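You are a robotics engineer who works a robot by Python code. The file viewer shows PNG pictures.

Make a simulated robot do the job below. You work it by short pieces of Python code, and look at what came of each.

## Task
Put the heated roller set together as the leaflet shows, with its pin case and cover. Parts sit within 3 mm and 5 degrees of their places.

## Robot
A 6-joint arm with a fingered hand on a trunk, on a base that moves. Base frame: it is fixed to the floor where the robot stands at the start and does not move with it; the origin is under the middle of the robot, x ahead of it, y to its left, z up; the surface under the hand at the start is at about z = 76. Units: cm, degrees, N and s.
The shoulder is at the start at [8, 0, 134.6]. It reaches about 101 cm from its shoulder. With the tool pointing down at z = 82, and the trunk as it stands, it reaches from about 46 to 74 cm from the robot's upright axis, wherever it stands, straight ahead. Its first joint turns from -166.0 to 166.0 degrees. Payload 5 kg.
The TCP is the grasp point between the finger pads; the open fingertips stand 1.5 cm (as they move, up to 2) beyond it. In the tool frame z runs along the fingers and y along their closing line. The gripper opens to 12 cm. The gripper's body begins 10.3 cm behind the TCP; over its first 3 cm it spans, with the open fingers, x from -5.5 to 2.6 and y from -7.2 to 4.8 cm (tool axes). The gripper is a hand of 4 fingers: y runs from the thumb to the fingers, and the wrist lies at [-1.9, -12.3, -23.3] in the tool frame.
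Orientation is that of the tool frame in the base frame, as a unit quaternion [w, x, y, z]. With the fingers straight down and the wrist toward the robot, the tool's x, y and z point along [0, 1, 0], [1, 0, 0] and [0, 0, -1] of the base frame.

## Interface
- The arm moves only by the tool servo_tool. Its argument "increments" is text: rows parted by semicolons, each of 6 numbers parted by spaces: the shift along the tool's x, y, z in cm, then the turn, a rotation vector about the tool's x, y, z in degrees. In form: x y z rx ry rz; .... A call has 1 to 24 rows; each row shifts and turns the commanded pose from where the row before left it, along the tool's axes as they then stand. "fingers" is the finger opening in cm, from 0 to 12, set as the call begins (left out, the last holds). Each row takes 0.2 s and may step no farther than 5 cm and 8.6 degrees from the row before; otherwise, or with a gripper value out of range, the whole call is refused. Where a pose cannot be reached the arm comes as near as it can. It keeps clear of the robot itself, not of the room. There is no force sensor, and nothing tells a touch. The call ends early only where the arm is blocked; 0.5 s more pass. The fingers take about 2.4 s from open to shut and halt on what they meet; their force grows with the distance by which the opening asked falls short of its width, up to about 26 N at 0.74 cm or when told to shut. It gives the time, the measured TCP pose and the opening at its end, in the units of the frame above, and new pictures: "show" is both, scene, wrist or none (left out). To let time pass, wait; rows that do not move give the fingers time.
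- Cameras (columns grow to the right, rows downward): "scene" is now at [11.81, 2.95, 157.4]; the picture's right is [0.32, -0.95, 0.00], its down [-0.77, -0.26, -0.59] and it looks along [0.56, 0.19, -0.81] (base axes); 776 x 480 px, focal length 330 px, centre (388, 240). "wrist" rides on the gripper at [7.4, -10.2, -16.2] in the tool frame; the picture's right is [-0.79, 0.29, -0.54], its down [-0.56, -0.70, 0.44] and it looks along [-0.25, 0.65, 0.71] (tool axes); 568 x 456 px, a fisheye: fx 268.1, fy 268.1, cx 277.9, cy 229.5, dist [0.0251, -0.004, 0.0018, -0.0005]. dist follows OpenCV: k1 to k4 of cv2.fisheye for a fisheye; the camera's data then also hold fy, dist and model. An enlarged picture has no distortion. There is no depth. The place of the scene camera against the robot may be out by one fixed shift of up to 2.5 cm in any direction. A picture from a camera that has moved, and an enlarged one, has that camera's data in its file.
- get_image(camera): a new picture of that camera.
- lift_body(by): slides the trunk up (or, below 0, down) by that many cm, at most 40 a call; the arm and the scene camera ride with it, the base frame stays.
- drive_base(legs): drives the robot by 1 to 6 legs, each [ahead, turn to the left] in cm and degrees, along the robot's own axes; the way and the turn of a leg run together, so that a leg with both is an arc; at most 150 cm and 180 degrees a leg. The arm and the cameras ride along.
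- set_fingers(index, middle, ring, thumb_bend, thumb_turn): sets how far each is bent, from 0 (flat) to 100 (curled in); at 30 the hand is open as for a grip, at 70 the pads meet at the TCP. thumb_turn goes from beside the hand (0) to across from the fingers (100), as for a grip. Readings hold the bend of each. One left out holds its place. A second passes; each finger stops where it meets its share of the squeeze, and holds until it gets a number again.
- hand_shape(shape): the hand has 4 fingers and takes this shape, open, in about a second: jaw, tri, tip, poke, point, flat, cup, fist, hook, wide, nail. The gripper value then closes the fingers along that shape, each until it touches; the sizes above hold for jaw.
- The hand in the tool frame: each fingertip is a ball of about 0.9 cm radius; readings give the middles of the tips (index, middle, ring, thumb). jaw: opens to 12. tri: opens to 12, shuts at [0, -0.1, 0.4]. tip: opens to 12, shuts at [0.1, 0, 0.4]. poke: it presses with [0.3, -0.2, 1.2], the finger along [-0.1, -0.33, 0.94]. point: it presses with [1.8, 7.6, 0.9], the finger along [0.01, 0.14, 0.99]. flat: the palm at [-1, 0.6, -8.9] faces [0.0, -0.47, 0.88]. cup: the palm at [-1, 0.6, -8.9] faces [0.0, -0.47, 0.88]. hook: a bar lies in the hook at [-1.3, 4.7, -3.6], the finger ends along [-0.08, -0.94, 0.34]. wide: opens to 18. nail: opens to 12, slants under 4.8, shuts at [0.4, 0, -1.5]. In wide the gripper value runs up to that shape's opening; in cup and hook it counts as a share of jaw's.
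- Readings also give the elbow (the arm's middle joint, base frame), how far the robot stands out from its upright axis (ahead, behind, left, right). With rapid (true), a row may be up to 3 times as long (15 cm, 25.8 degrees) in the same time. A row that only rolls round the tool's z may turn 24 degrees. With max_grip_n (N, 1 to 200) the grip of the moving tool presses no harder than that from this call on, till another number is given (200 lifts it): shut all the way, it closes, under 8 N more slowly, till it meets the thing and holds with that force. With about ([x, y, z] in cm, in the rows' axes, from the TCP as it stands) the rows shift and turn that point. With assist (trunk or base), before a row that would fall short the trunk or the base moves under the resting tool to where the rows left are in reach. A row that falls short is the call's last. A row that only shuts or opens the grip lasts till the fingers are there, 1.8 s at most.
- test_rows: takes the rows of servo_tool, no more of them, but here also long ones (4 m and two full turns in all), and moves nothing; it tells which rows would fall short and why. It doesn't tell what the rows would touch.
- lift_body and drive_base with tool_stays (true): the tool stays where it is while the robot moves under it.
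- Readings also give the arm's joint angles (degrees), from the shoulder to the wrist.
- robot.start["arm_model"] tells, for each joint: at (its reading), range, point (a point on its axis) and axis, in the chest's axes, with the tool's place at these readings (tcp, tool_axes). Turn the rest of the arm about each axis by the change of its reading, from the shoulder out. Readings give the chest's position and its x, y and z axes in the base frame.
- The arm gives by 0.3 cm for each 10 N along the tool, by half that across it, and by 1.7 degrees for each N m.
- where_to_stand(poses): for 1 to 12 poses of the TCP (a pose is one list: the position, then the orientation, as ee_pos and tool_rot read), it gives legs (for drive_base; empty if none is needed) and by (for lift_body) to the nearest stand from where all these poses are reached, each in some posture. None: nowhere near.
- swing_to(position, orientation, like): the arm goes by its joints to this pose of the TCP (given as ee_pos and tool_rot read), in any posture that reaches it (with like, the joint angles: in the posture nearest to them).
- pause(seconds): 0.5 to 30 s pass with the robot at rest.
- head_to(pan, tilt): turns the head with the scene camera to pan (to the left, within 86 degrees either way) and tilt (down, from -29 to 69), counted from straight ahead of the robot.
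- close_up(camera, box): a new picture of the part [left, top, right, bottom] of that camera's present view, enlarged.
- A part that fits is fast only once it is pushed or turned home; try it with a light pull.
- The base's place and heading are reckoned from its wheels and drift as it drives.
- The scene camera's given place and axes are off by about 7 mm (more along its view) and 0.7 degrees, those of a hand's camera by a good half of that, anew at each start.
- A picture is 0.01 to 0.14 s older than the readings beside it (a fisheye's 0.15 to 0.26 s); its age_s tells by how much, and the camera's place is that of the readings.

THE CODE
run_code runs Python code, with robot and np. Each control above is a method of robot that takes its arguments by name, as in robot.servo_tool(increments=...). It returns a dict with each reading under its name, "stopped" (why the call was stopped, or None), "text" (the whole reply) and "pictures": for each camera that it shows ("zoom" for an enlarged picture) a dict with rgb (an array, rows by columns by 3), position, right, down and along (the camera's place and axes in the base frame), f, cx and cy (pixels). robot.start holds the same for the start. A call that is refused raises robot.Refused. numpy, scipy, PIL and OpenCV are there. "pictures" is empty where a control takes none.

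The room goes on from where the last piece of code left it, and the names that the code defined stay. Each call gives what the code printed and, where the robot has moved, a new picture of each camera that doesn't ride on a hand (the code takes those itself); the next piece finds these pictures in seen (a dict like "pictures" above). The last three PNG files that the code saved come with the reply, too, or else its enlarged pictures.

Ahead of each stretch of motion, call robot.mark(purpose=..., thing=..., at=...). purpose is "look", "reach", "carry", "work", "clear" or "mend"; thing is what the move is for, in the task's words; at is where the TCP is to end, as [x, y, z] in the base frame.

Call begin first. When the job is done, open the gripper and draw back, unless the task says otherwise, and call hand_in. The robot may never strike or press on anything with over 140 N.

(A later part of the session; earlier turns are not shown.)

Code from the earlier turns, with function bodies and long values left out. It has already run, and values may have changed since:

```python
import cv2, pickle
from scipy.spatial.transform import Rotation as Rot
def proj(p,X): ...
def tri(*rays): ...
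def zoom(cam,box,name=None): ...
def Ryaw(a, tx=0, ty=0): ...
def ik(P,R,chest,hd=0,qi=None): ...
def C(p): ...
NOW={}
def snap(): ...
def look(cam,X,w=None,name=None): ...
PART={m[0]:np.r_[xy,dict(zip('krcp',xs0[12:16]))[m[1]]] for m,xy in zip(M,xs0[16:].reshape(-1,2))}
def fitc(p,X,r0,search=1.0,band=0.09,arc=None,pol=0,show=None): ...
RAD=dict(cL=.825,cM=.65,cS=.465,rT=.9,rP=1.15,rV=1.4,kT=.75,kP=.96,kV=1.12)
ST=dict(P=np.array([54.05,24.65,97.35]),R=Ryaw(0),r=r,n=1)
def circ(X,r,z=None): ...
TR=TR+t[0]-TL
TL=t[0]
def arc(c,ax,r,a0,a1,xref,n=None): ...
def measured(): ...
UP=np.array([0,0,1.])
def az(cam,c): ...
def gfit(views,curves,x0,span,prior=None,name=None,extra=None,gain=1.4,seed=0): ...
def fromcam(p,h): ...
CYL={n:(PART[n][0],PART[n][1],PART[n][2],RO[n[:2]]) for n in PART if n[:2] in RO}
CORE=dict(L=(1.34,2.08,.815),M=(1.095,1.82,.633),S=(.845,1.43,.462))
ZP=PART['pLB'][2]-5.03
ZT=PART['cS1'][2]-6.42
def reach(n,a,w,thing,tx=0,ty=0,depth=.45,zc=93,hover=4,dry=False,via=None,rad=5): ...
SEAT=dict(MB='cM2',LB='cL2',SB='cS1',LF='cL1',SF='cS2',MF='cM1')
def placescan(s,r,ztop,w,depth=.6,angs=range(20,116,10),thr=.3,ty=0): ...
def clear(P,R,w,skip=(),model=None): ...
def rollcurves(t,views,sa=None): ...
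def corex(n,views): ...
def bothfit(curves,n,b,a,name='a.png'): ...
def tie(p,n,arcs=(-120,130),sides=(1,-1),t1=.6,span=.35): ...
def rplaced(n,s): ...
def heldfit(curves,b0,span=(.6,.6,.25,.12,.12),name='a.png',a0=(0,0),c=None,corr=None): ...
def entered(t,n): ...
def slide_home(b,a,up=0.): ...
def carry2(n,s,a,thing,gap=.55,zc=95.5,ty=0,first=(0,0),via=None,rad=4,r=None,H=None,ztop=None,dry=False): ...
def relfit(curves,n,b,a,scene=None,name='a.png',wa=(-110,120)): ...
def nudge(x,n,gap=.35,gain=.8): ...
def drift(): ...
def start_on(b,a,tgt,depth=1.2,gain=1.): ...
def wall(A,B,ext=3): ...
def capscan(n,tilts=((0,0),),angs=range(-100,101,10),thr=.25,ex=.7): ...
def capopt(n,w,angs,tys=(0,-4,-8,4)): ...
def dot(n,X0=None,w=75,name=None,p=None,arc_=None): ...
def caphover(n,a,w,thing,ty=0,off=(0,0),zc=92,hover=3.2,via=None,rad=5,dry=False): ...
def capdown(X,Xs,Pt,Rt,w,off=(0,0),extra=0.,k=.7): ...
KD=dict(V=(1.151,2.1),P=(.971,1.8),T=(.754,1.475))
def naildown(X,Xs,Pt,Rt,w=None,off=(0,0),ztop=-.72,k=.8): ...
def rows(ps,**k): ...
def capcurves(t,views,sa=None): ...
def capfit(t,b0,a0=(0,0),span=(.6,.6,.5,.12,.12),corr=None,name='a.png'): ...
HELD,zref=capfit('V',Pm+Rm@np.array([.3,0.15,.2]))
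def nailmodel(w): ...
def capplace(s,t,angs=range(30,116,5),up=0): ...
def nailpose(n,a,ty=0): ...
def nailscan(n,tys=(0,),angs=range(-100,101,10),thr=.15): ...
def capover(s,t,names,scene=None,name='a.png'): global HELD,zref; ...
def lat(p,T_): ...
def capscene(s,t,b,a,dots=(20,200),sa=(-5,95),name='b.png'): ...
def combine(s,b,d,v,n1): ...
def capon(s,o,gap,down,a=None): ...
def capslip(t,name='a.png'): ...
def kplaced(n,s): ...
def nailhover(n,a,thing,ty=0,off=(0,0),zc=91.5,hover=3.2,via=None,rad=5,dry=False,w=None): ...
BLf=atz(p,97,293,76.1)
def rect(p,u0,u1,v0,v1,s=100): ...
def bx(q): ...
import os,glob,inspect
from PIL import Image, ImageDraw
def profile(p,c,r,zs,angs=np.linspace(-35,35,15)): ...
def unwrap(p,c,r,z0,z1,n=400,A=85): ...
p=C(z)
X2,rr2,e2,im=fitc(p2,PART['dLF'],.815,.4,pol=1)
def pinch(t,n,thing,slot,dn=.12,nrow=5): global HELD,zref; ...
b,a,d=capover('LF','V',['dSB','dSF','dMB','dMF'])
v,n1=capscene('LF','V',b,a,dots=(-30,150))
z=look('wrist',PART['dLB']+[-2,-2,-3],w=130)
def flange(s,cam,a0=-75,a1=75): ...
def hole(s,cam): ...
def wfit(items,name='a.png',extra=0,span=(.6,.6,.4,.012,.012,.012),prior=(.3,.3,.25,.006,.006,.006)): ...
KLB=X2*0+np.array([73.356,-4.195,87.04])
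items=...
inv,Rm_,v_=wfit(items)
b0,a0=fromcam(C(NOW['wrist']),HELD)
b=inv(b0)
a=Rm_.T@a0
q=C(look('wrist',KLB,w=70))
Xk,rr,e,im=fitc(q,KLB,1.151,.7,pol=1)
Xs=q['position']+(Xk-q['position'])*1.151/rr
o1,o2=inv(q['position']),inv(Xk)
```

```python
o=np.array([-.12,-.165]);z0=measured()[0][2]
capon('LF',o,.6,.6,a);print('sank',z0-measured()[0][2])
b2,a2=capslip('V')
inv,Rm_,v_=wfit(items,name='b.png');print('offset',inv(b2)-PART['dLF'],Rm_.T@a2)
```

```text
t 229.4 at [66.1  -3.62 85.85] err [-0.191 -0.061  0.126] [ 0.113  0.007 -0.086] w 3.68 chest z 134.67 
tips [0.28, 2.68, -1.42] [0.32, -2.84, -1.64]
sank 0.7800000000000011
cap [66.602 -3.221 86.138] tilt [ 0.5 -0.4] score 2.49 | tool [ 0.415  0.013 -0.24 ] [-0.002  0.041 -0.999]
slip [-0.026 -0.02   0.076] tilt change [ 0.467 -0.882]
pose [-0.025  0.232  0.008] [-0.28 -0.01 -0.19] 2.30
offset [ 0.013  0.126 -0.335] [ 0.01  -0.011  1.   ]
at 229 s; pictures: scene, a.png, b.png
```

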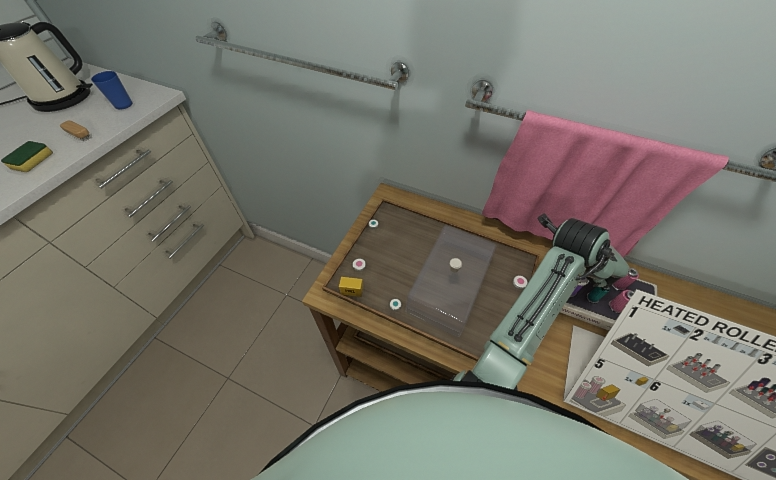

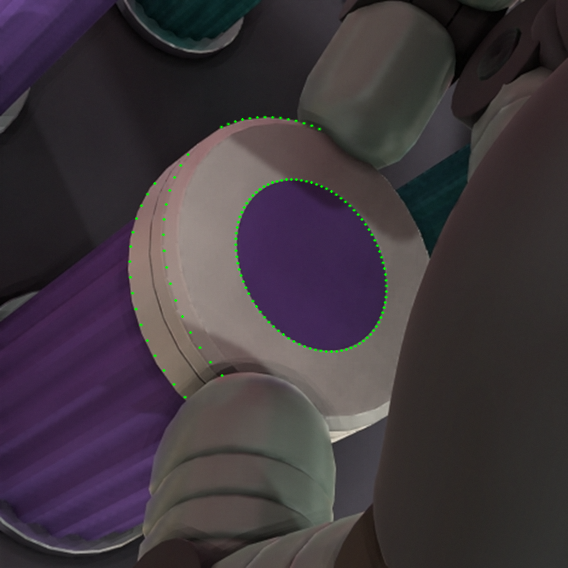

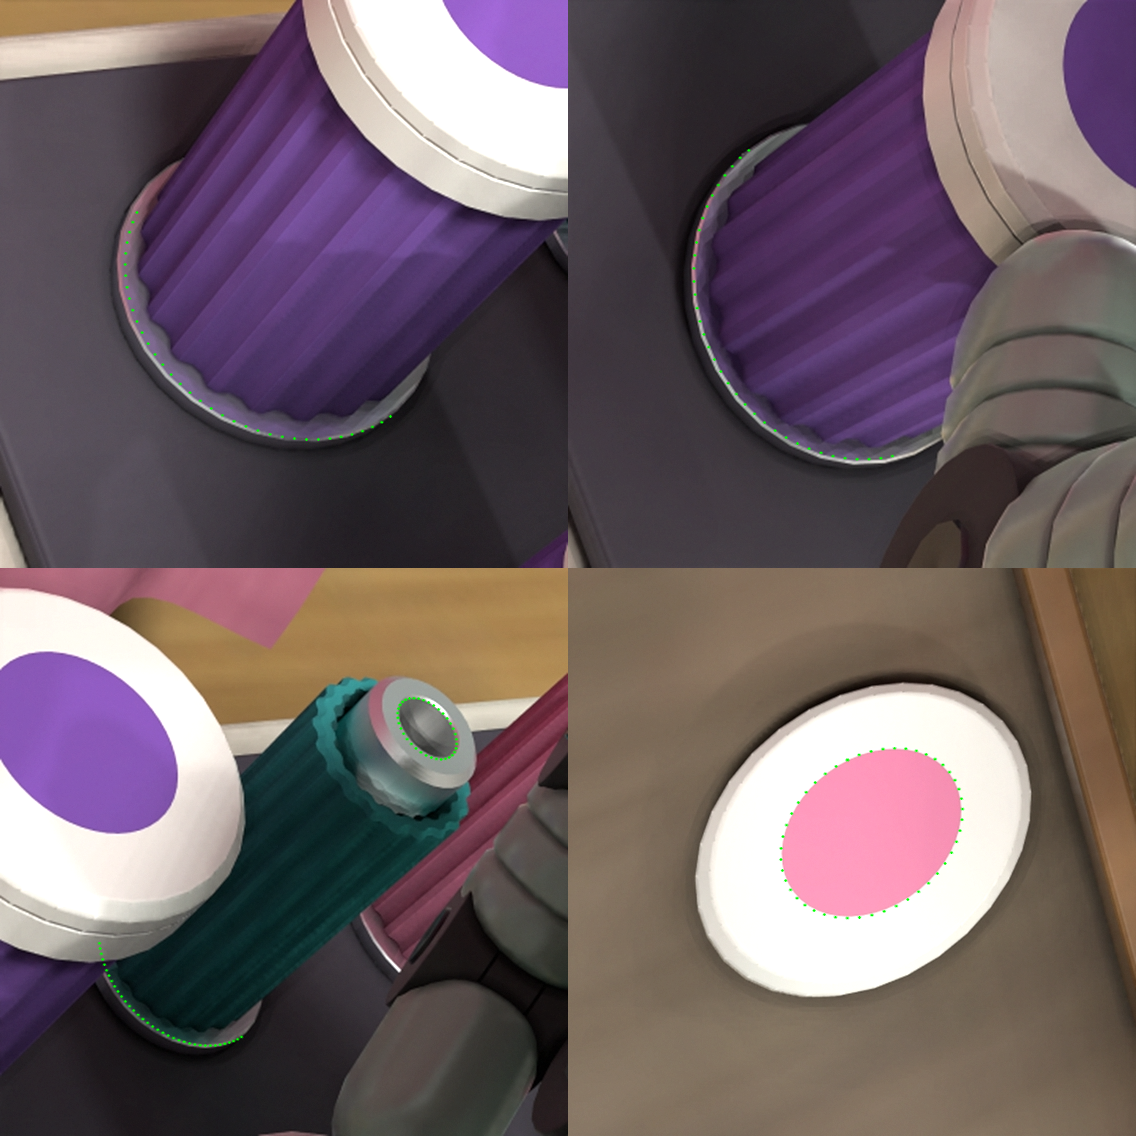

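```python
def relcap(s,t,b,a,name='a.png'):
    """cap against its own flange in one picture"""
    z=look('wrist',PART['d'+s]-[0,0,2.2],w=125);p=C(z);cam=p['position']
    h,_=capfit(t,b,a[:2],span=(.4,.4,.4,.1,.1),name=None);bb,aa=fromcam(C(NOW['wrist']),h)
    F=flange(s,cam,-80,65);d,sc=gfit([p],lambda v,k:[(F+np.r_[v,0],0)],[0,0],[.45,.45],prior=[.5,.5],name=name,extra=lambda k:[c for c,_ in capcurves(t,[p])(np.r_[bb,aa[:2]/aa[2]],0)])
    r=bb-np.r_[d,0]-PART['d'+s];e=az(cam.copy(),PART['d'+s]);dv=cam-PART['d'+s];tn=dv[2]/np.hypot(*dv[:2])
    print('rel',r,'height if centred %.3f'%(r[2]-(r[:2]@e[:2])*tn),'lateral %.3f'%(r[:2]@lat(p,PART['d'+s])),'tilt',np.degrees(aa[:2]).round(1));return bb,aa
b2,a2=relcap('LF','V',b2,a2,name='b.png')
robot.mark(purpose='work',thing='second purple cap',at=list(ST['P']-[0,0,.55]))
P0=ST['P'].copy();z0=measured()[0][2]
rows([(P0-[0,0,h],ST['R']) for h in(.2,.4,.55)],max_grip_n=14);snap();print('sank',z0-measured()[0][2])
b3,a3=relcap('LF','V',b2,a2)
```

```text
cap [66.602 -3.224 86.132] tilt [ 0.5 -0.4] score 2.48 | tool [ 0.413  0.016 -0.234] [-0.003  0.041 -0.999]
rel [ 0.033  0.094 -0.334] height if centred -0.440 lateral -0.038 tilt [ 0.5 -0.4]
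t 230.2 at [66.15 -3.57 85.64] err [-0.141 -0.011  0.466] [-0.002 -0.39  -0.081] w 3.69 chest z 134.57 
tips [0.35, 2.73, -1.58] [0.26, -2.81, -1.82]
sank 0.20999999999999375
cap [66.472 -3.365 86.161] tilt [ 0.6 -1.2] score 2.37 | tool [ 0.394 -0.011 -0.458] [-0.006  0.057 -0.998]
rel [-0.034  0.099 -0.305] height if centred -0.422 lateral 0.027 tilt [ 0.6 -1.2]
at 230 s; pictures: scene, b.png, a.png
```

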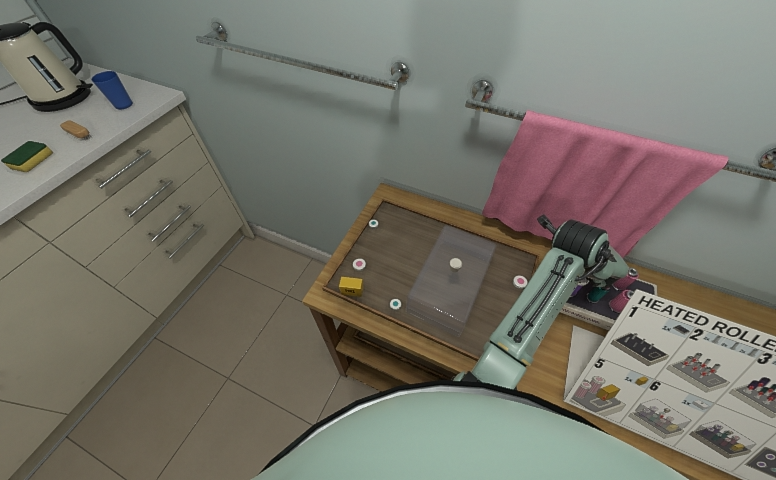

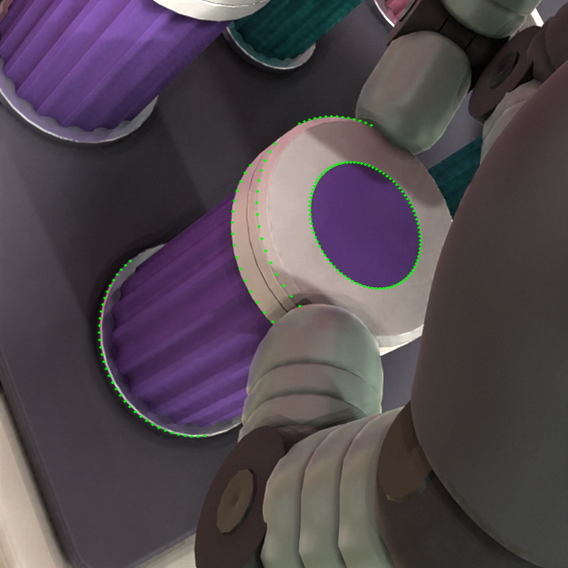

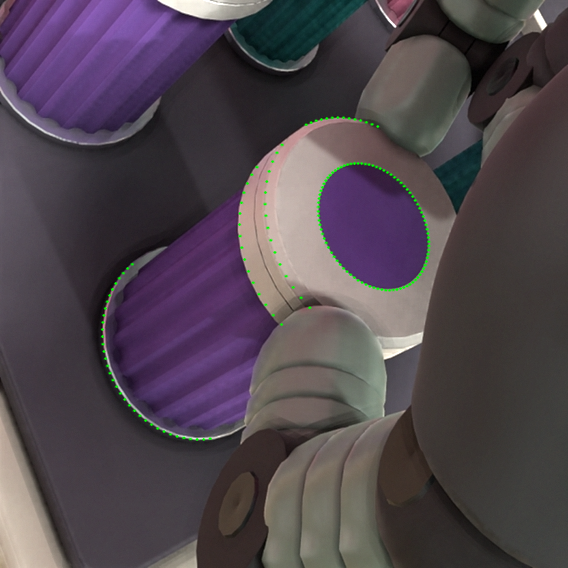

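```python
kplaced('kV1','LF')
for n in('kT1','kT2','kP1','kP2'):
    nailscan(n,tys=(0,-8,8),angs=range(-20,61,5) if n!='kT2' else range(-100,101,10),thr=.1)
ch=np.array(ST['r']['chest position'])
def placescan(s,t,tys=(0,),angs=range(30,101,5),w=None,cy=None):
    for ty in tys:
        o=[]
        for a_ in angs:
            R=Ryaw(a_,0,ty);P=PART['d'+s]-[0,0,.5]-R@np.array([.4,0,-.3]);c,k=clear(P,R,w or 2*KD[t][1]+.5,(SEAT[s],'r'+s))
            o.append('%d:%.1f %s'%(a_,c,k))
        print(s,ty,' | '.join(o))
placescan('SB','T',(0,-8));placescan('SF','T',(0,-8));placescan('MB','P',(0,-8));placescan('MF','P',(0,-8))
```

```text
kT1 0 5:0.4 rimL | 10:0.3 rimL
kT1 -8 5:0.3 rimL | 10:0.2 rimL
kT1 8 0:0.1 rimL | 5:0.4 rimL | 10:0.4 rimL
kT2 0 
kT2 -8 
kT2 8 
kP1 0 30:0.4 pins | 35:0.9 pins | 40:0.7 rimL | 45:0.4 rimL | 50:0.3 rimL | 55:0.1 rimL
kP1 -8 25:0.2 pins | 30:0.7 pins | 35:0.9 rimL | 40:0.6 rimL | 45:0.3 rimL | 50:0.2 rimL
kP1 8 35:0.5 pins | 40:0.8 rimL | 45:0.5 rimL | 50:0.3 rimL | 55:0.2 rimL
kP2 0 -10:0.1 rimR | -5:0.5 rimR | 0:0.3 rimR | 5:0.2 rimR
kP2 -8 -10:0.2 rimR | -5:0.6 rimR | 0:0.6 rimR | 5:0.4 rimR | 10:0.3 rimR | 15:0.2 rimR
kP2 8 
SB 0 30:-1.0 towel | 35:-0.7 towel | 40:-0.5 towel | 45:-0.2 towel | 50:0.2 towel | 55:0.5 towel | 60:0.3 kLB | 65:-0.1 kLB | 70:-0.4 kLB | 75:-0.6 kLB | 80:-0.8 kLB | 85:-0.8 kLB | 90:-1.1 towel | 95:-2.1 towel | 100:-3.0 towel
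SB -8 30:-1.2 towel | 35:-1.0 towel | 40:-0.7 towel | 45:-0.5 towel | 50:-0.2 towel | 55:0.2 towel | 60:0.0 kLB | 65:-0.3 kLB | 70:-0.5 kLB | 75:-0.7 kLB | 80:-1.3 towel | 85:-2.3 towel | 90:-3.3 towel | 95:-4.3 towel | 100:-5.2 towel
SF 0 30:-1.2 leaf | 35:-1.0 leaf | 40:-0.7 leaf | 45:-0.4 leaf | 50:-0.1 leaf | 55:0.2 leaf | 60:0.4 kLF | 65:0.0 kLF | 70:-0.3 kLF | 75:-0.5 kLF | 80:-0.7 kLF | 85:-0.8 kLF | 90:-0.8 kLF | 95:-0.8 kLF | 100:-0.8 kLF
SF -8 30:0.2 leaf | 35:0.6 leaf | 40:1.0 leaf | 45:1.2 cM1 | 50:0.9 kLF | 55:0.6 kLF | 60:0.2 kLF | 65:-0.2 kLF | 70:-0.4 kLF | 75:-0.6 kLF | 80:-0.8 kLF | 85:-0.8 kLF | 90:-0.8 kLF | 95:-0.8 kLF | 100:-0.8 kLF
MB 0 30:0.0 towel | 35:0.4 towel | 40:0.8 towel | 45:1.1 towel | 50:1.5 towel | 55:1.7 towel | 60:1.5 cS1 | 65:1.2 cS1 | 70:0.9 cS1 | 75:0.6 cS1 | 80:0.3 cS1 | 85:-0.2 towel | 90:-1.2 towel | 95:-2.1 towel | 100:-3.0 towel
MB -8 30:-0.6 towel | 35:-0.2 towel | 40:0.1 towel | 45:0.4 towel | 50:0.7 towel | 55:0.8 towel | 60:0.9 towel | 65:1.0 cS1 | 70:0.7 cS1 | 75:-0.2 towel | 80:-1.3 towel | 85:-2.3 towel | 90:-3.4 towel | 95:-4.3 towel | 100:-5.2 towel
MF 0 30:-1.2 leaf | 35:-1.2 leaf | 40:-1.1 leaf | 45:-1.0 leaf | 50:-0.8 leaf | 55:-0.7 leaf | 60:-0.4 leaf | 65:-0.1 leaf | 70:0.2 leaf | 75:0.6 cS2 | 80:0.3 cS2 | 85:0.2 cS2 | 90:0.1 cS2 | 95:0.0 cS2 | 100:0.1 cS2
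MF -8 30:-0.6 leaf | 35:-0.4 leaf | 40:-0.2 leaf | 45:0.1 leaf | 50:0.4 leaf | 55:0.8 leaf | 60:1.2 leaf | 65:1.0 cS2 | 70:0.7 cS2 | 75:0.4 cS2 | 80:0.2 cS2 | 85:0.1 cS2 | 90:0.0 cS2 | 95:0.0 cS2 | 100:0.1 cS2
at 230 s; pictures: none, as the robot has not moved
```

```python
CY0=dict(CYL)
placescan('SB','T',(8,14),angs=range(30,76,5))
CYL['kMB']=(*PART['dMB'][:2],87.15,1.8);CYL['kMF']=(*PART['dMF'][:2],87.15,1.8);print('with pink caps on')
placescan('SB','T',(0,8),angs=range(30,76,5));placescan('SF','T',(0,-8,-14),angs=range(30,76,5))
CYL.clear();CYL.update(CY0)
CYL['kSB']=(*PART['dSB'][:2],87.15,1.48);CYL['kSF']=(*PART['dSF'][:2],87.15,1.48);print('with teal caps on')
placescan('SF','T',(-8,-14),angs=range(30,76,5));placescan('MB','P',(0,),angs=range(30,76,5));placescan('MF','P',(0,-8,-14),angs=range(30,86,5))
CYL.clear();CYL.update(CY0)
res=[]
for a_ in range(-130,161,5):
    for ty in(-20,-14,-8,0,8,14):
        for tx in(-8,0,8):
            R=Ryaw(a_,tx,ty);P=np.r_[PART['kT2'][:2],ZT+.85]-R@np.array([.35,.05,-.95]);c,k=clear(P,R,3.8,('kT2',))
            if c>.05:res.append((round(c,2),k,a_,tx,ty,round(ik(P,R,ch)[1],2)))
res.sort(reverse=True);print(res[:40])
```

```text
SB 8 30:-0.8 towel | 35:-0.5 towel | 40:-0.2 towel | 45:0.1 towel | 50:0.2 cM2 | 55:0.3 cM2 | 60:0.4 cM2 | 65:0.1 kLB | 70:-0.2 kLB | 75:-0.5 kLB
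SB 14 30:-0.6 towel | 35:-0.3 towel | 40:-0.2 cM2 | 45:-0.2 cM2 | 50:-0.2 cM2 | 55:-0.1 cM2 | 60:0.1 cM2 | 65:0.2 kLB | 70:-0.1 kLB | 75:-0.4 kLB
with pink caps on
SB 0 30:-1.0 towel | 35:-0.7 towel | 40:-0.5 towel | 45:-0.2 towel | 50:-0.0 kMB | 55:-0.2 kMB | 60:-0.3 kMB | 65:-0.3 kMB | 70:-0.4 kLB | 75:-0.6 kMB
SB 8 30:-0.8 towel | 35:-0.5 towel | 40:-0.5 kMB | 45:-0.5 kMB | 50:-0.5 kMB | 55:-0.5 kMB | 60:-0.6 kMB | 65:-0.6 kMB | 70:-0.6 kMB | 75:-0.8 kMB
SF 0 30:-1.2 leaf | 35:-1.0 leaf | 40:-0.7 leaf | 45:-0.4 leaf | 50:-0.1 leaf | 55:-0.2 kMF | 60:-0.3 kMF | 65:-0.3 kMF | 70:-0.3 kMF | 75:-0.7 kMF
SF -8 30:0.2 leaf | 35:0.5 kMF | 40:0.5 kMF | 45:0.4 kMF | 50:0.3 kMF | 55:0.1 kMF | 60:0.0 kMF | 65:-0.2 kLF | 70:-0.4 kLF | 75:-0.6 kLF
SF -14 30:0.9 kMF | 35:0.9 kMF | 40:0.9 kMF | 45:0.7 kMF | 50:0.5 kMF | 55:0.3 kMF | 60:0.0 kLF | 65:-0.3 kLF | 70:-0.5 kLF | 75:-0.7 kLF
with teal caps on
SF -8 30:0.2 leaf | 35:0.2 kSF | 40:0.2 kSF | 45:0.2 kSF | 50:0.2 kSF | 55:0.2 kSF | 60:0.2 kLF | 65:-0.2 kLF | 70:-0.4 kLF | 75:-0.6 kLF
SF -14 30:0.3 kSF | 35:0.3 kSF | 40:0.3 kSF | 45:0.3 kSF | 50:0.3 kSF | 55:0.3 kSF | 60:0.0 kLF | 65:-0.3 kLF | 70:-0.5 kLF | 75:-0.7 kLF
MB 0 30:0.0 towel | 35:0.4 towel | 40:0.8 kSF | 45:0.7 kSF | 50:0.8 kSF | 55:0.9 kSF | 60:0.8 kSB | 65:0.5 kSB | 70:0.1 kSB | 75:-0.3 kSB
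MF 0 30:-1.2 leaf | 35:-1.2 leaf | 40:-1.1 leaf | 45:-1.0 leaf | 50:-0.8 leaf | 55:-0.7 leaf | 60:-0.4 leaf | 65:-0.1 leaf | 70:0.0 kSF | 75:-0.3 kSF | 80:-0.6 kSF | 85:-0.7 kSF
MF -8 30:-0.6 leaf | 35:-0.4 leaf | 40:-0.2 leaf | 45:0.1 leaf | 50:0.4 leaf | 55:0.8 leaf | 60:0.6 kSF | 65:0.2 kSF | 70:-0.2 kSF | 75:-0.5 kSF | 80:-0.7 kSF | 85:-0.8 kSF
MF -14 30:-0.1 leaf | 35:0.2 leaf | 40:0.6 leaf | 45:0.9 leaf | 50:1.2 kSF | 55:0.8 kSF | 60:0.4 kSF | 65:0.0 kSF | 70:-0.3 kSF | 75:-0.6 kSF | 80:-0.8 kSF | 85:-0.8 kSF
[(np.float64(0.43), 'rimF', -50, 8, -20, np.float64(0.0)), (np.float64(0.42), 'cover', -55, 8, -20, np.float64(0.0)), (np.float64(0.37), 'cover', -55, 8, -14, np.float64(0.0)), (np.float64(0.32), 'cover', -50, 8, -14, np.float64(0.0)), (np.float64(0.32), 'cover', -55, 8, -8, np.float64(0.0)), (np.float64(0.29), 'rimF', -45, 8, -20, np.float64(0.0)), (np.float64(0.19), 'cover', -40, 8, -20, np.float64(0.0)), (np.float64(0.18), 'cover', -60, 8, -20, np.float64(0.0)), (np.float64(0.17), 'cover', -55, 8, 0, np.float64(0.0)), (np.float64(0.17), 'cover', -55, 0, -14, np.float64(0.0)), (np.float64(0.16), 'rimF', 140, -8, 8, np.float64(3.89)), (np.float64(0.13), 'rimF', -55, 0, -20, np.float64(0.0)), (np.float64(0.13), 'cover', 135, -8, 8, np.float64(3.68)), (np.float64(0.13), 'cover', -60, 8, -14, np.float64(0.0)), (np.float64(0.12), 'cover', -45, 8, -14, np.float64(0.0)), (np.float64(0.12), 'cover', -50, 8, -8, np.float64(0.0)), (np.float64(0.08), 'cover', -60, 8, -8, np.float64(0.0)), (np.float64(0.05), 'rimF', 145, -8, 8, np.float64(4.14)), (np.float64(0.05), 'cover', -60, 0, -20, np.float64(0.0))]
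at 230 s; pictures: none, as the robot has not moved
```

```python
def letgo(w,thing,up=.35):
    robot.mark(purpose='clear',thing=thing,at=list(ST['P']+[0,0,5]))
    P0=ST['P'].copy();rows([(P0+[0,0,up*.5],ST['R']),(P0+[0,0,up],ST['R']),(P0+[0,0,up],ST['R'])],fingers=w);snap()
letgo(4.8,'second purple cap')
b3,a3=relcap('LF','V',b3,a3)
nailhover('kT1',7,'first teal cap',ty=3,w=3.6,dry=True)
```

```text
t 231.3 at [66.41 -3.71 85.51] err [ 0.119 -0.151 -0.014] [0.077 0.12  0.165] w 4.79 chest z 134.57 
tips [0.31, 3.18, -1.57] [0.17, -3.42, -1.68]
cap [66.734 -3.48  86.158] tilt [ 0.5 -1.1] score 2.40 | tool [ 0.357 -0.009 -0.637] [-0.011  0.051 -0.999]
rel [-0.004  0.084 -0.308] height if centred -0.405 lateral 0.001 tilt [ 0.5 -1.1]
at grasp (np.float64(0.5188450828795025), 'rimL')
rows 19 ik err 0.00 leaflet 17.9 maxstep 6 [-28.  28.   0.  73. -20. -69.  38.]
path clear [('0.6', 'kLF')] min 0.6
at 231 s; pictures: scene, a.png
```

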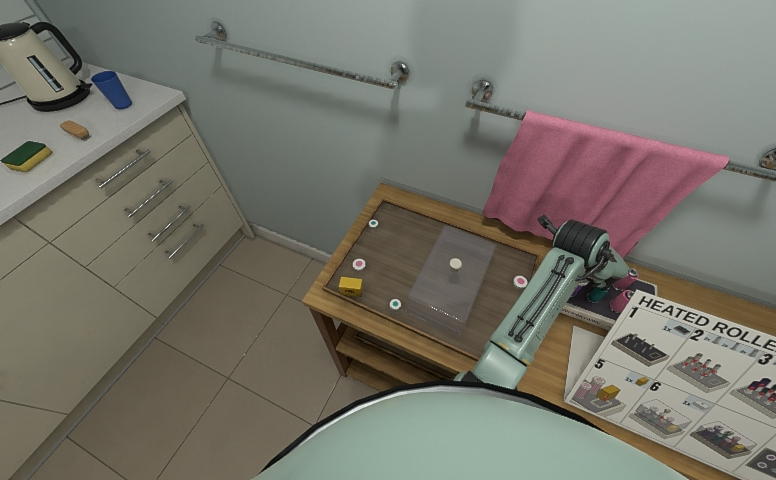

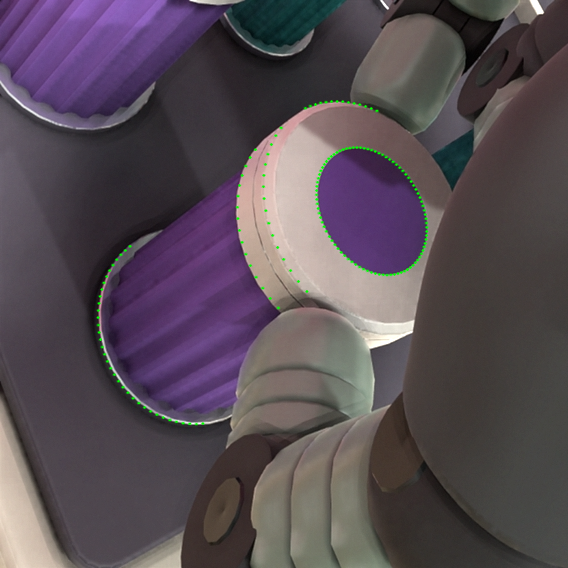

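```python
nailhover('kT1',7,'first teal cap',ty=3,w=3.6)
X,Xs,Pt,Rt=dot('kT1',w=90,name='a.png')
z=look('scene',np.array([69,-6,84]),w=80);Image.fromarray(z['rgb']).save('b.png')
p=C(look('scene',PART['dLF'],w=40));print(fitc(p,np.r_[PART['dLF'][:2],87.04],1.151,.5,pol=1)[:3],PART['dLF'])
```

```text
at grasp (np.float64(0.5188450828795025), 'rimL')
rows 19 ik err 0.00 leaflet 17.9 maxstep 6 [-28.  28.   0.  73. -20. -69.  38.]
path clear [('0.6', 'kLF')] min 0.6
t 235.6 at [72.73 51.39 79.58] err [ 0.062 -0.191  0.073] [ 0.581  0.149 -0.051] w 4.8 chest z 134.58 
dot on plane [-0.056  0.069  0.   ] by size [ 0.005  0.025 -0.121] e 0.004 | tool [ 0.31  -0.074  2.419] hand [ 0.114 -0.148  0.162]
(array([66.621, -3.61 , 87.04 ]), np.float64(1.14017382566987), np.float64(0.0013325935395680471)) [66.614 -3.578 86.466]
at 236 s; pictures: scene, a.png, b.png
```

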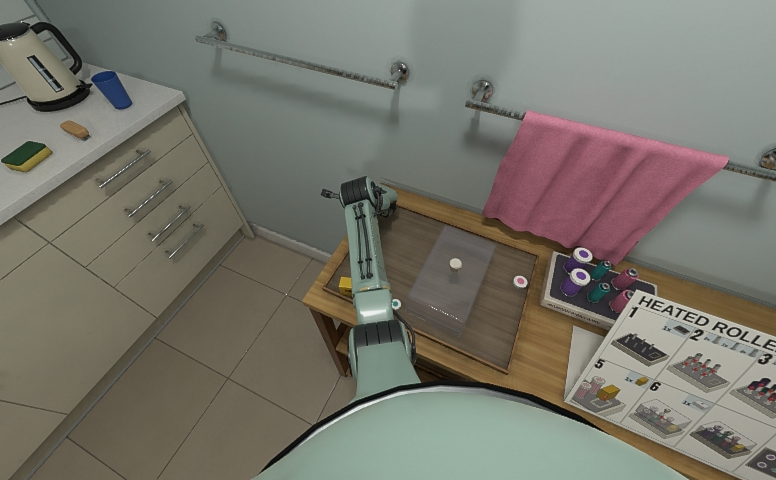

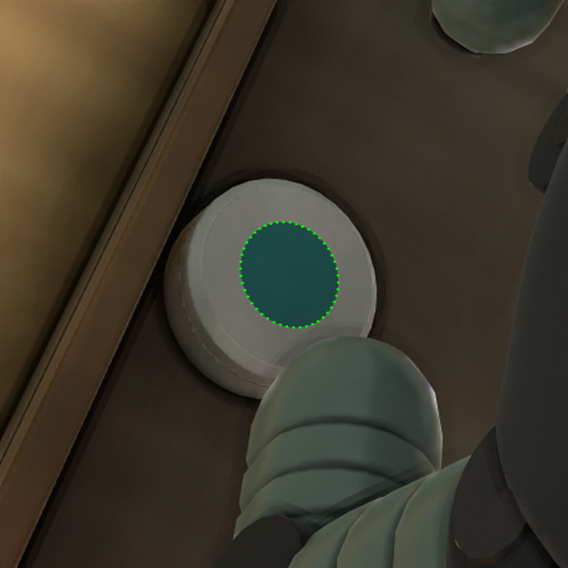

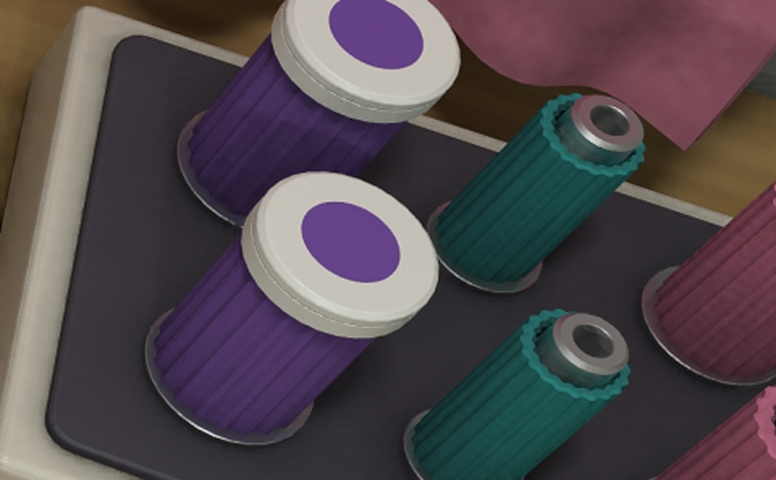

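```python
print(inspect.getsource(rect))
Xh,Xsh,Pth,Rth=X.copy(),Xs.copy(),Pt.copy(),Rt.copy()
eu=(TR-TL)/np.linalg.norm(TR-TL);ev=(BLf-TL);ev-=eu*(ev@eu);Lh=np.linalg.norm(ev);ev/=Lh;print(np.linalg.norm(TR-TL),Lh,eu,ev)
def lrect(p,u0,u1,v0,v1,s=120):
    U,V=np.meshgrid(np.arange(u0,u1,1/s),np.arange(v0,v1,1/s));W=TL+U[...,None]*eu+V[...,None]*ev
    uv=proj(p,W.reshape(-1,3)).reshape(*U.shape,2).astype(np.float32);return cv2.remap(p['rgb'],uv[...,0],uv[...,1],cv2.INTER_CUBIC)
z5=C(zoom('scene',[560,360,650,416]));im5=lrect(z5,0,12,16,29,100);Image.fromarray(im5).save('a.png')
```

```text
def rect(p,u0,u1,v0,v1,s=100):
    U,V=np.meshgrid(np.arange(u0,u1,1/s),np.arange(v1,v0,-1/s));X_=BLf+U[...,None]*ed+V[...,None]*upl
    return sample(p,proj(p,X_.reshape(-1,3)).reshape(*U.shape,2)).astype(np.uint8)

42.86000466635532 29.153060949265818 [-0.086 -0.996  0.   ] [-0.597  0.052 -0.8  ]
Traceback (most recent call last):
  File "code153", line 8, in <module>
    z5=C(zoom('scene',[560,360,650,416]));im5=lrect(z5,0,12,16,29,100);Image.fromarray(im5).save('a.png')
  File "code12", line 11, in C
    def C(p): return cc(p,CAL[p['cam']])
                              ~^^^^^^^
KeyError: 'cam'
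at 236 s; pictures: 843_zoom.png
```

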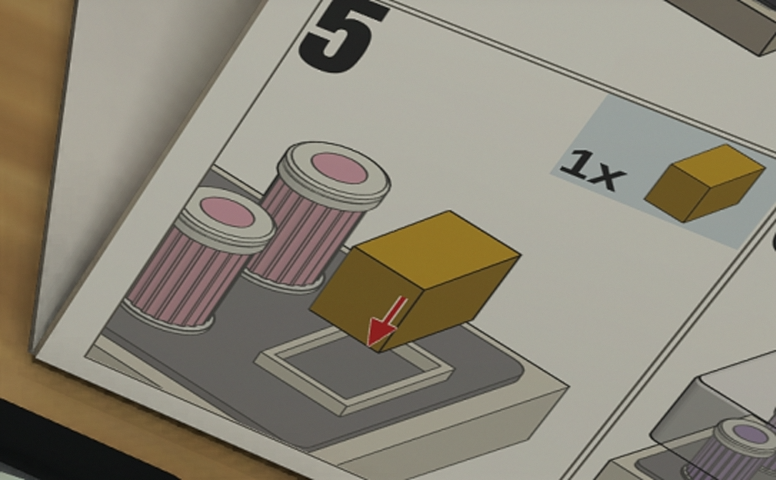

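```python
def zs_(box): z=zoom('scene',box);z['cam']='scene';return C(z)
z5=zs_([560,360,650,416]);im5=lrect(z5,0,12,17,29.5,100);Image.fromarray(im5).save('a.png')
# whole sheet from the present view, for a check of right angles
zz=zs_([550,280,776,480]);Image.fromarray(lrect(zz,-2,30,-2,31,36)).save('b.png')
```

```text
at 236 s; pictures: a.png, b.png
```

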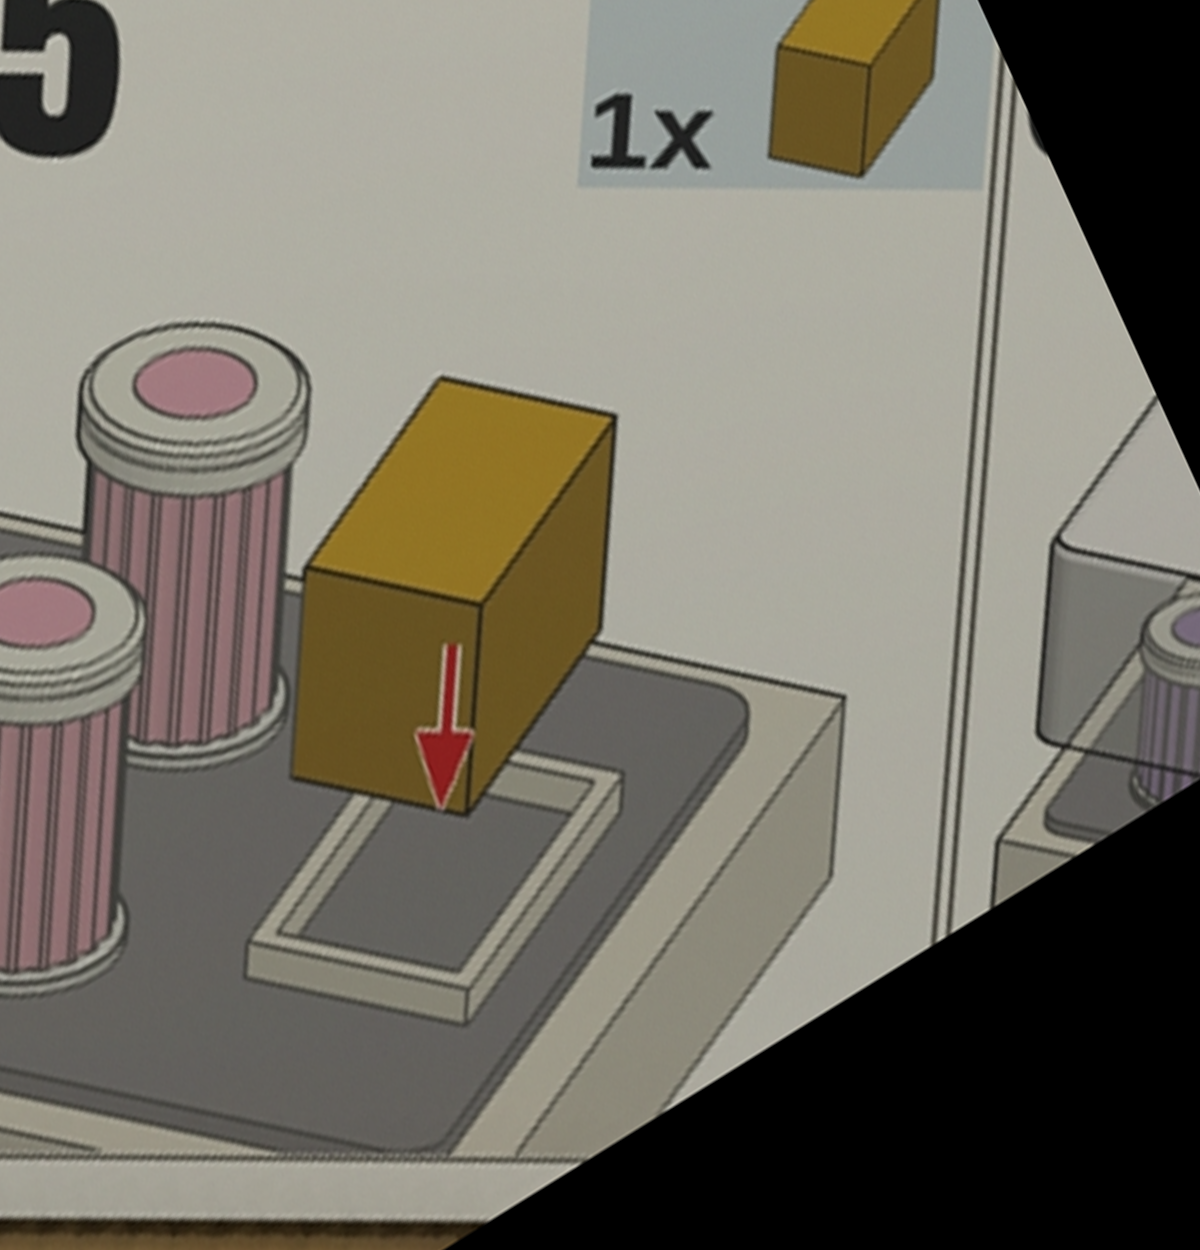

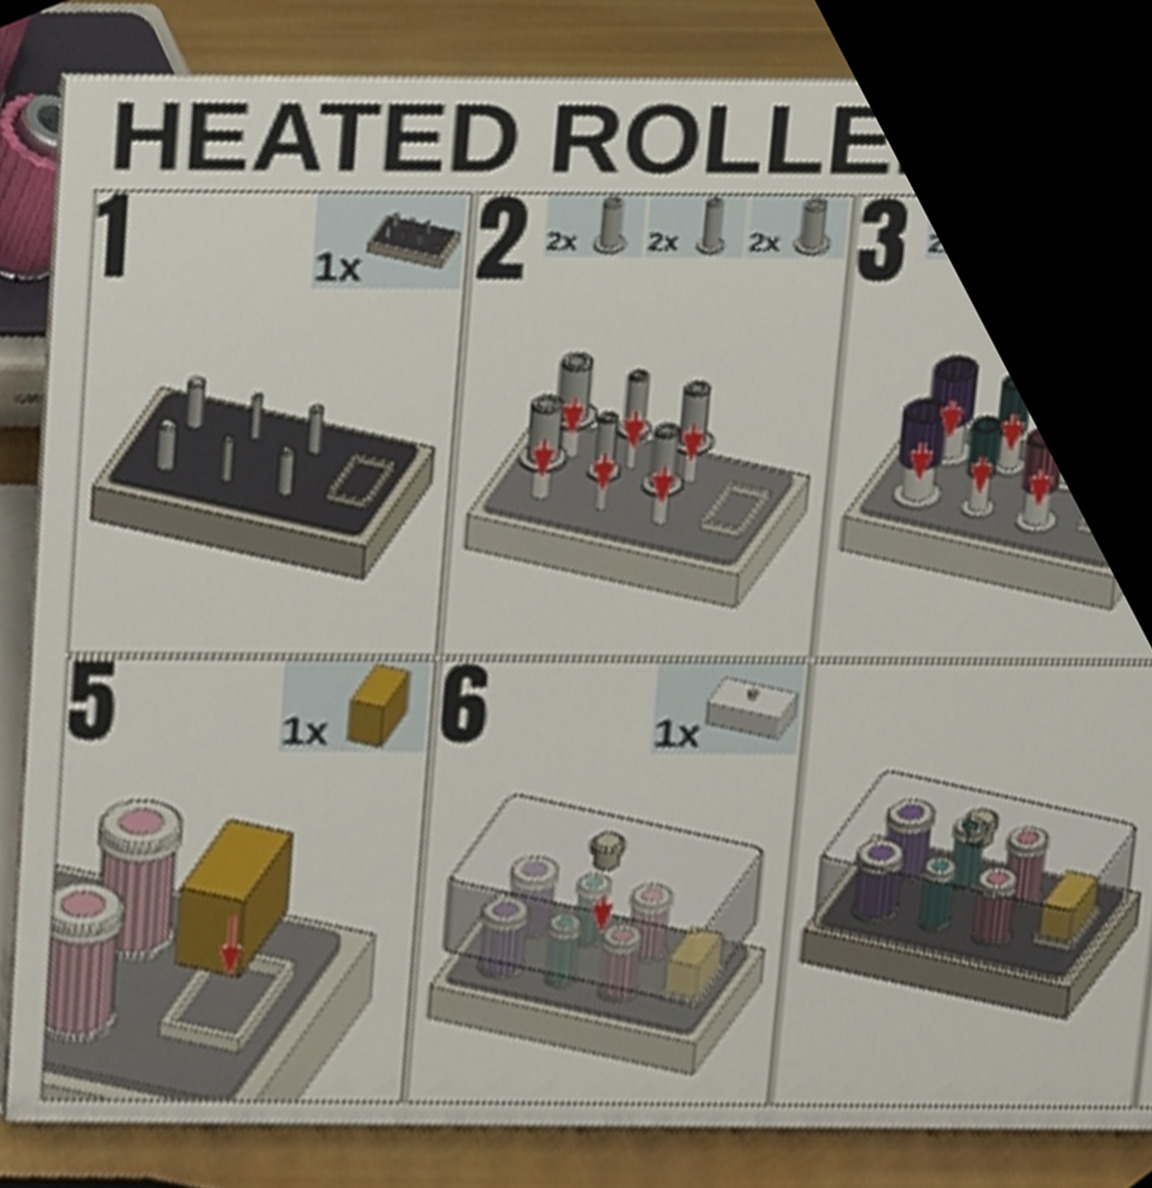

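```python
import json
j=json.load(open('/workdir/runs/start0/pics/006_zoom.json'));print(j)
p6={k:np.array(j[k]) if isinstance(j[k],list) else j[k] for k in j};p6['rgb']=np.array(Image.open('/workdir/runs/start0/pics/006_zoom.png').convert('RGB'));p6['cam']='scene'
src=np.float32([[335,83],[684,203],[438,477],[131,357]]);dst=np.float32([[0,0],[1200,0],[1200,1480],[0,1480]])
Hh=cv2.getPerspectiveTransform(src,dst);im4=cv2.warpPerspective(p6['rgb'],Hh,(1200,1480),flags=cv2.INTER_CUBIC)
Image.fromarray(im4[450:1350]).save('b.png');Image.fromarray(im4[520:1080,100:860]).resize((1520,1120),Image.BICUBIC).save('a.png')
```

```text
{'position': [11.81, 2.95, 157.4], 'right': [0.3177, -0.9482, 0.0], 'down': [-0.7659, -0.2566, -0.5895], 'along': [0.559, 0.1873, -0.8078], 'f': 1758.7, 'cx': -1196.0, 'cy': -320.0, 'age_s': 0.045}
at 236 s; pictures: b.png, a.png
```

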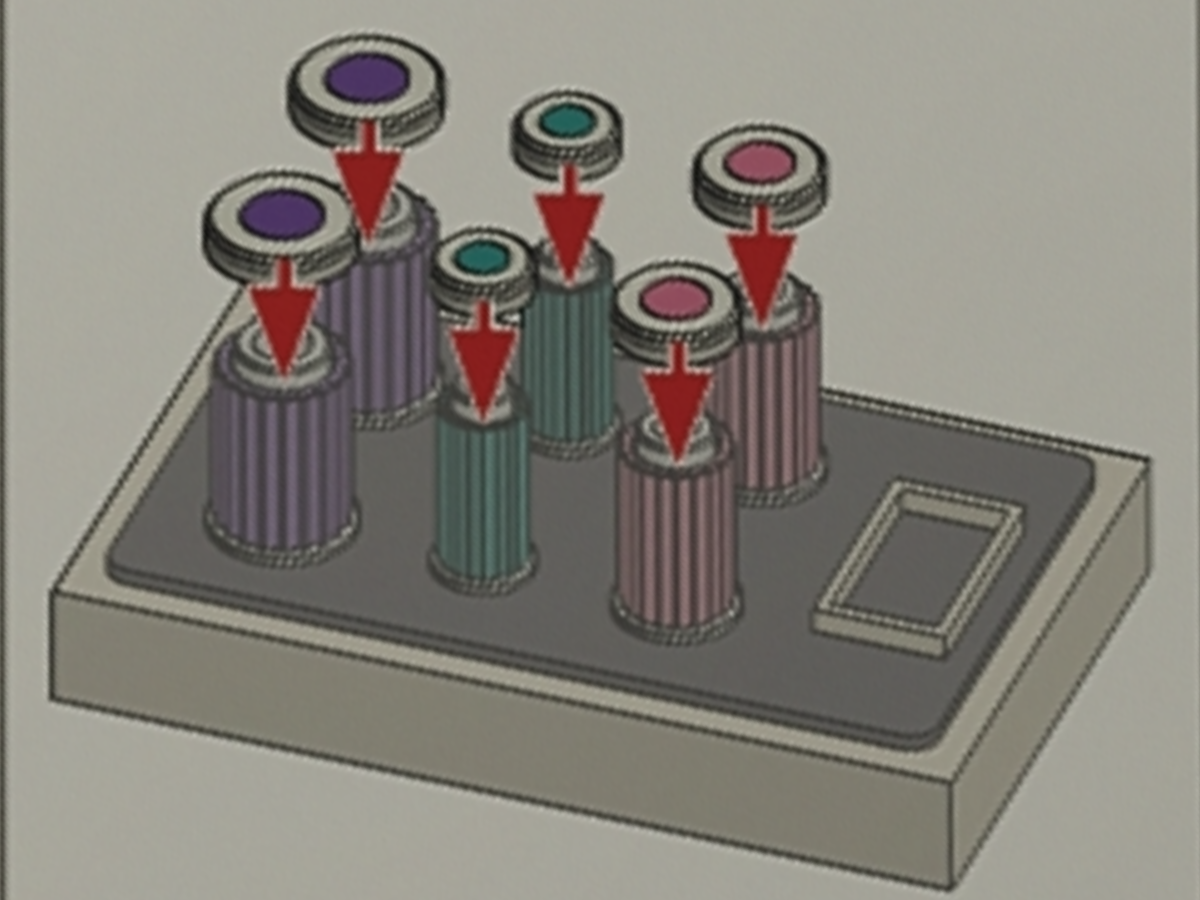

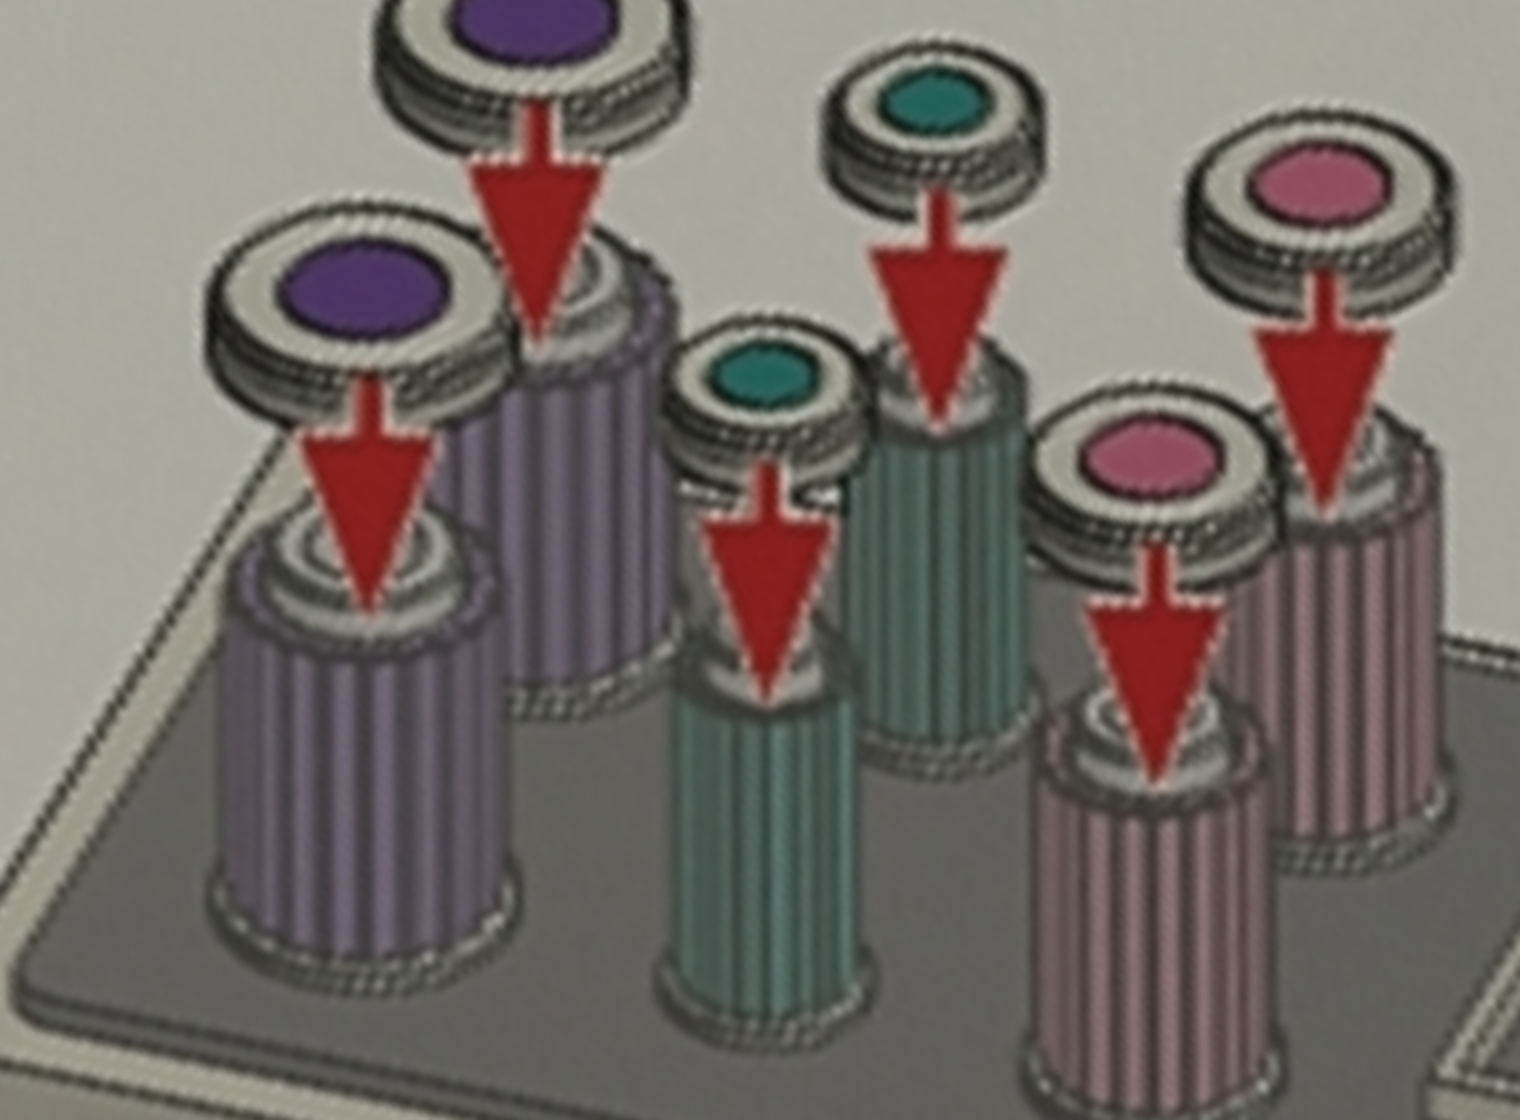

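```python
naildown(Xh,Xsh,Pth,Rth,w=3.6,ztop=-.62)
X,Xs,Pt,Rt=dot('kT1',w=90,name='a.png')
```

```text
down 3.0389225279941345 side [-0.083  0.151  0.   ]
t 236.9 at [72.65 51.64 76.56] err [ 0.066 -0.092  0.092] [ 0.496  0.073 -0.053] w 3.59 chest z 134.58 
[[0.27, 2.75, -1.47], [-1.1, -0.42, -5.66], [-3.37, -0.85, -6.54], [0.31, -2.79, -1.71]]
dot on plane [-0.109  0.115  0.   ] by size [-0.05   0.07  -0.099] e 0.004 | tool [ 0.217  0.003 -0.59 ] hand [0.092 0.033 0.226]
at 237 s; pictures: scene, a.png
```

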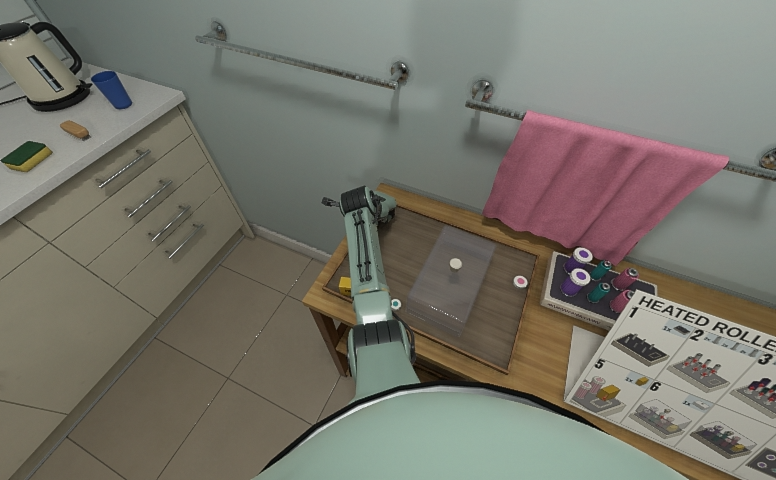

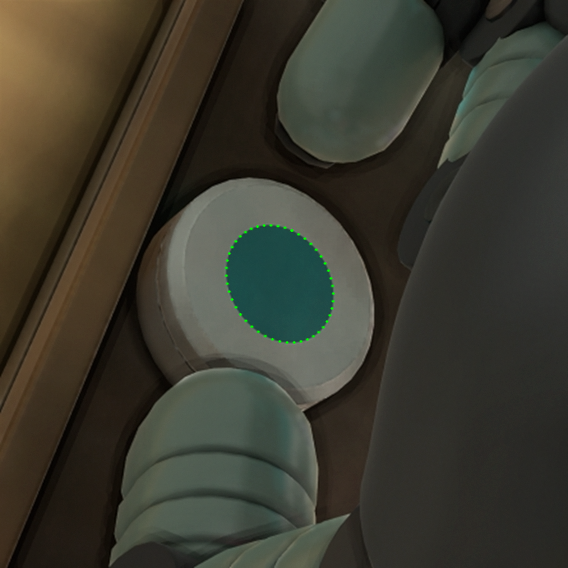

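```python
def pinch(t,n,thing,slot,dn=.22,nrow=5,sh=(0,0)):
    global HELD,zref
    R0=ST['R'];P0=ST['P']+(R0@np.r_[sh,0])*[1,1,0]
    rows([(P0-[0,0,dn],R0)]*nrow,fingers=0,max_grip_n=5)
    robot.mark(purpose='carry',thing=thing,at=list(PART['d'+slot]))
    rows([(P0+[0,0,h],R0) for h in (.6,1.4,2.2)]);snap()
    Pm,Rm=measured();HELD,zref=capfit(t,Pm+Rm@np.array([.35,.05,0.]))
pinch('T','kT1','first teal cap','SB',dn=.22,sh=(-.07,0))
```

```text
t 238.4 at [72.75 51.68 76.48] err [0.174 0.018 0.232] [ 0.657  0.068 -0.215] w 2.14 chest z 134.67 
tips [0.47, 1.93, -1.35] [0.28, -2.31, -1.63]
t 239.4 at [72.73 51.66 78.74] err [ 0.154 -0.002  0.072] [ 0.581  0.149 -0.051] w 2.14 chest z 134.67 
tips [0.44, 1.89, -1.53] [0.36, -2.15, -1.61]
cap [72.737 51.838 78.508] tilt [-1.   2.4] score 2.23 | tool [ 0.271 -0.062  0.267] [ 0.101 -0.024 -0.995]
at 239 s; pictures: scene, a.png
```

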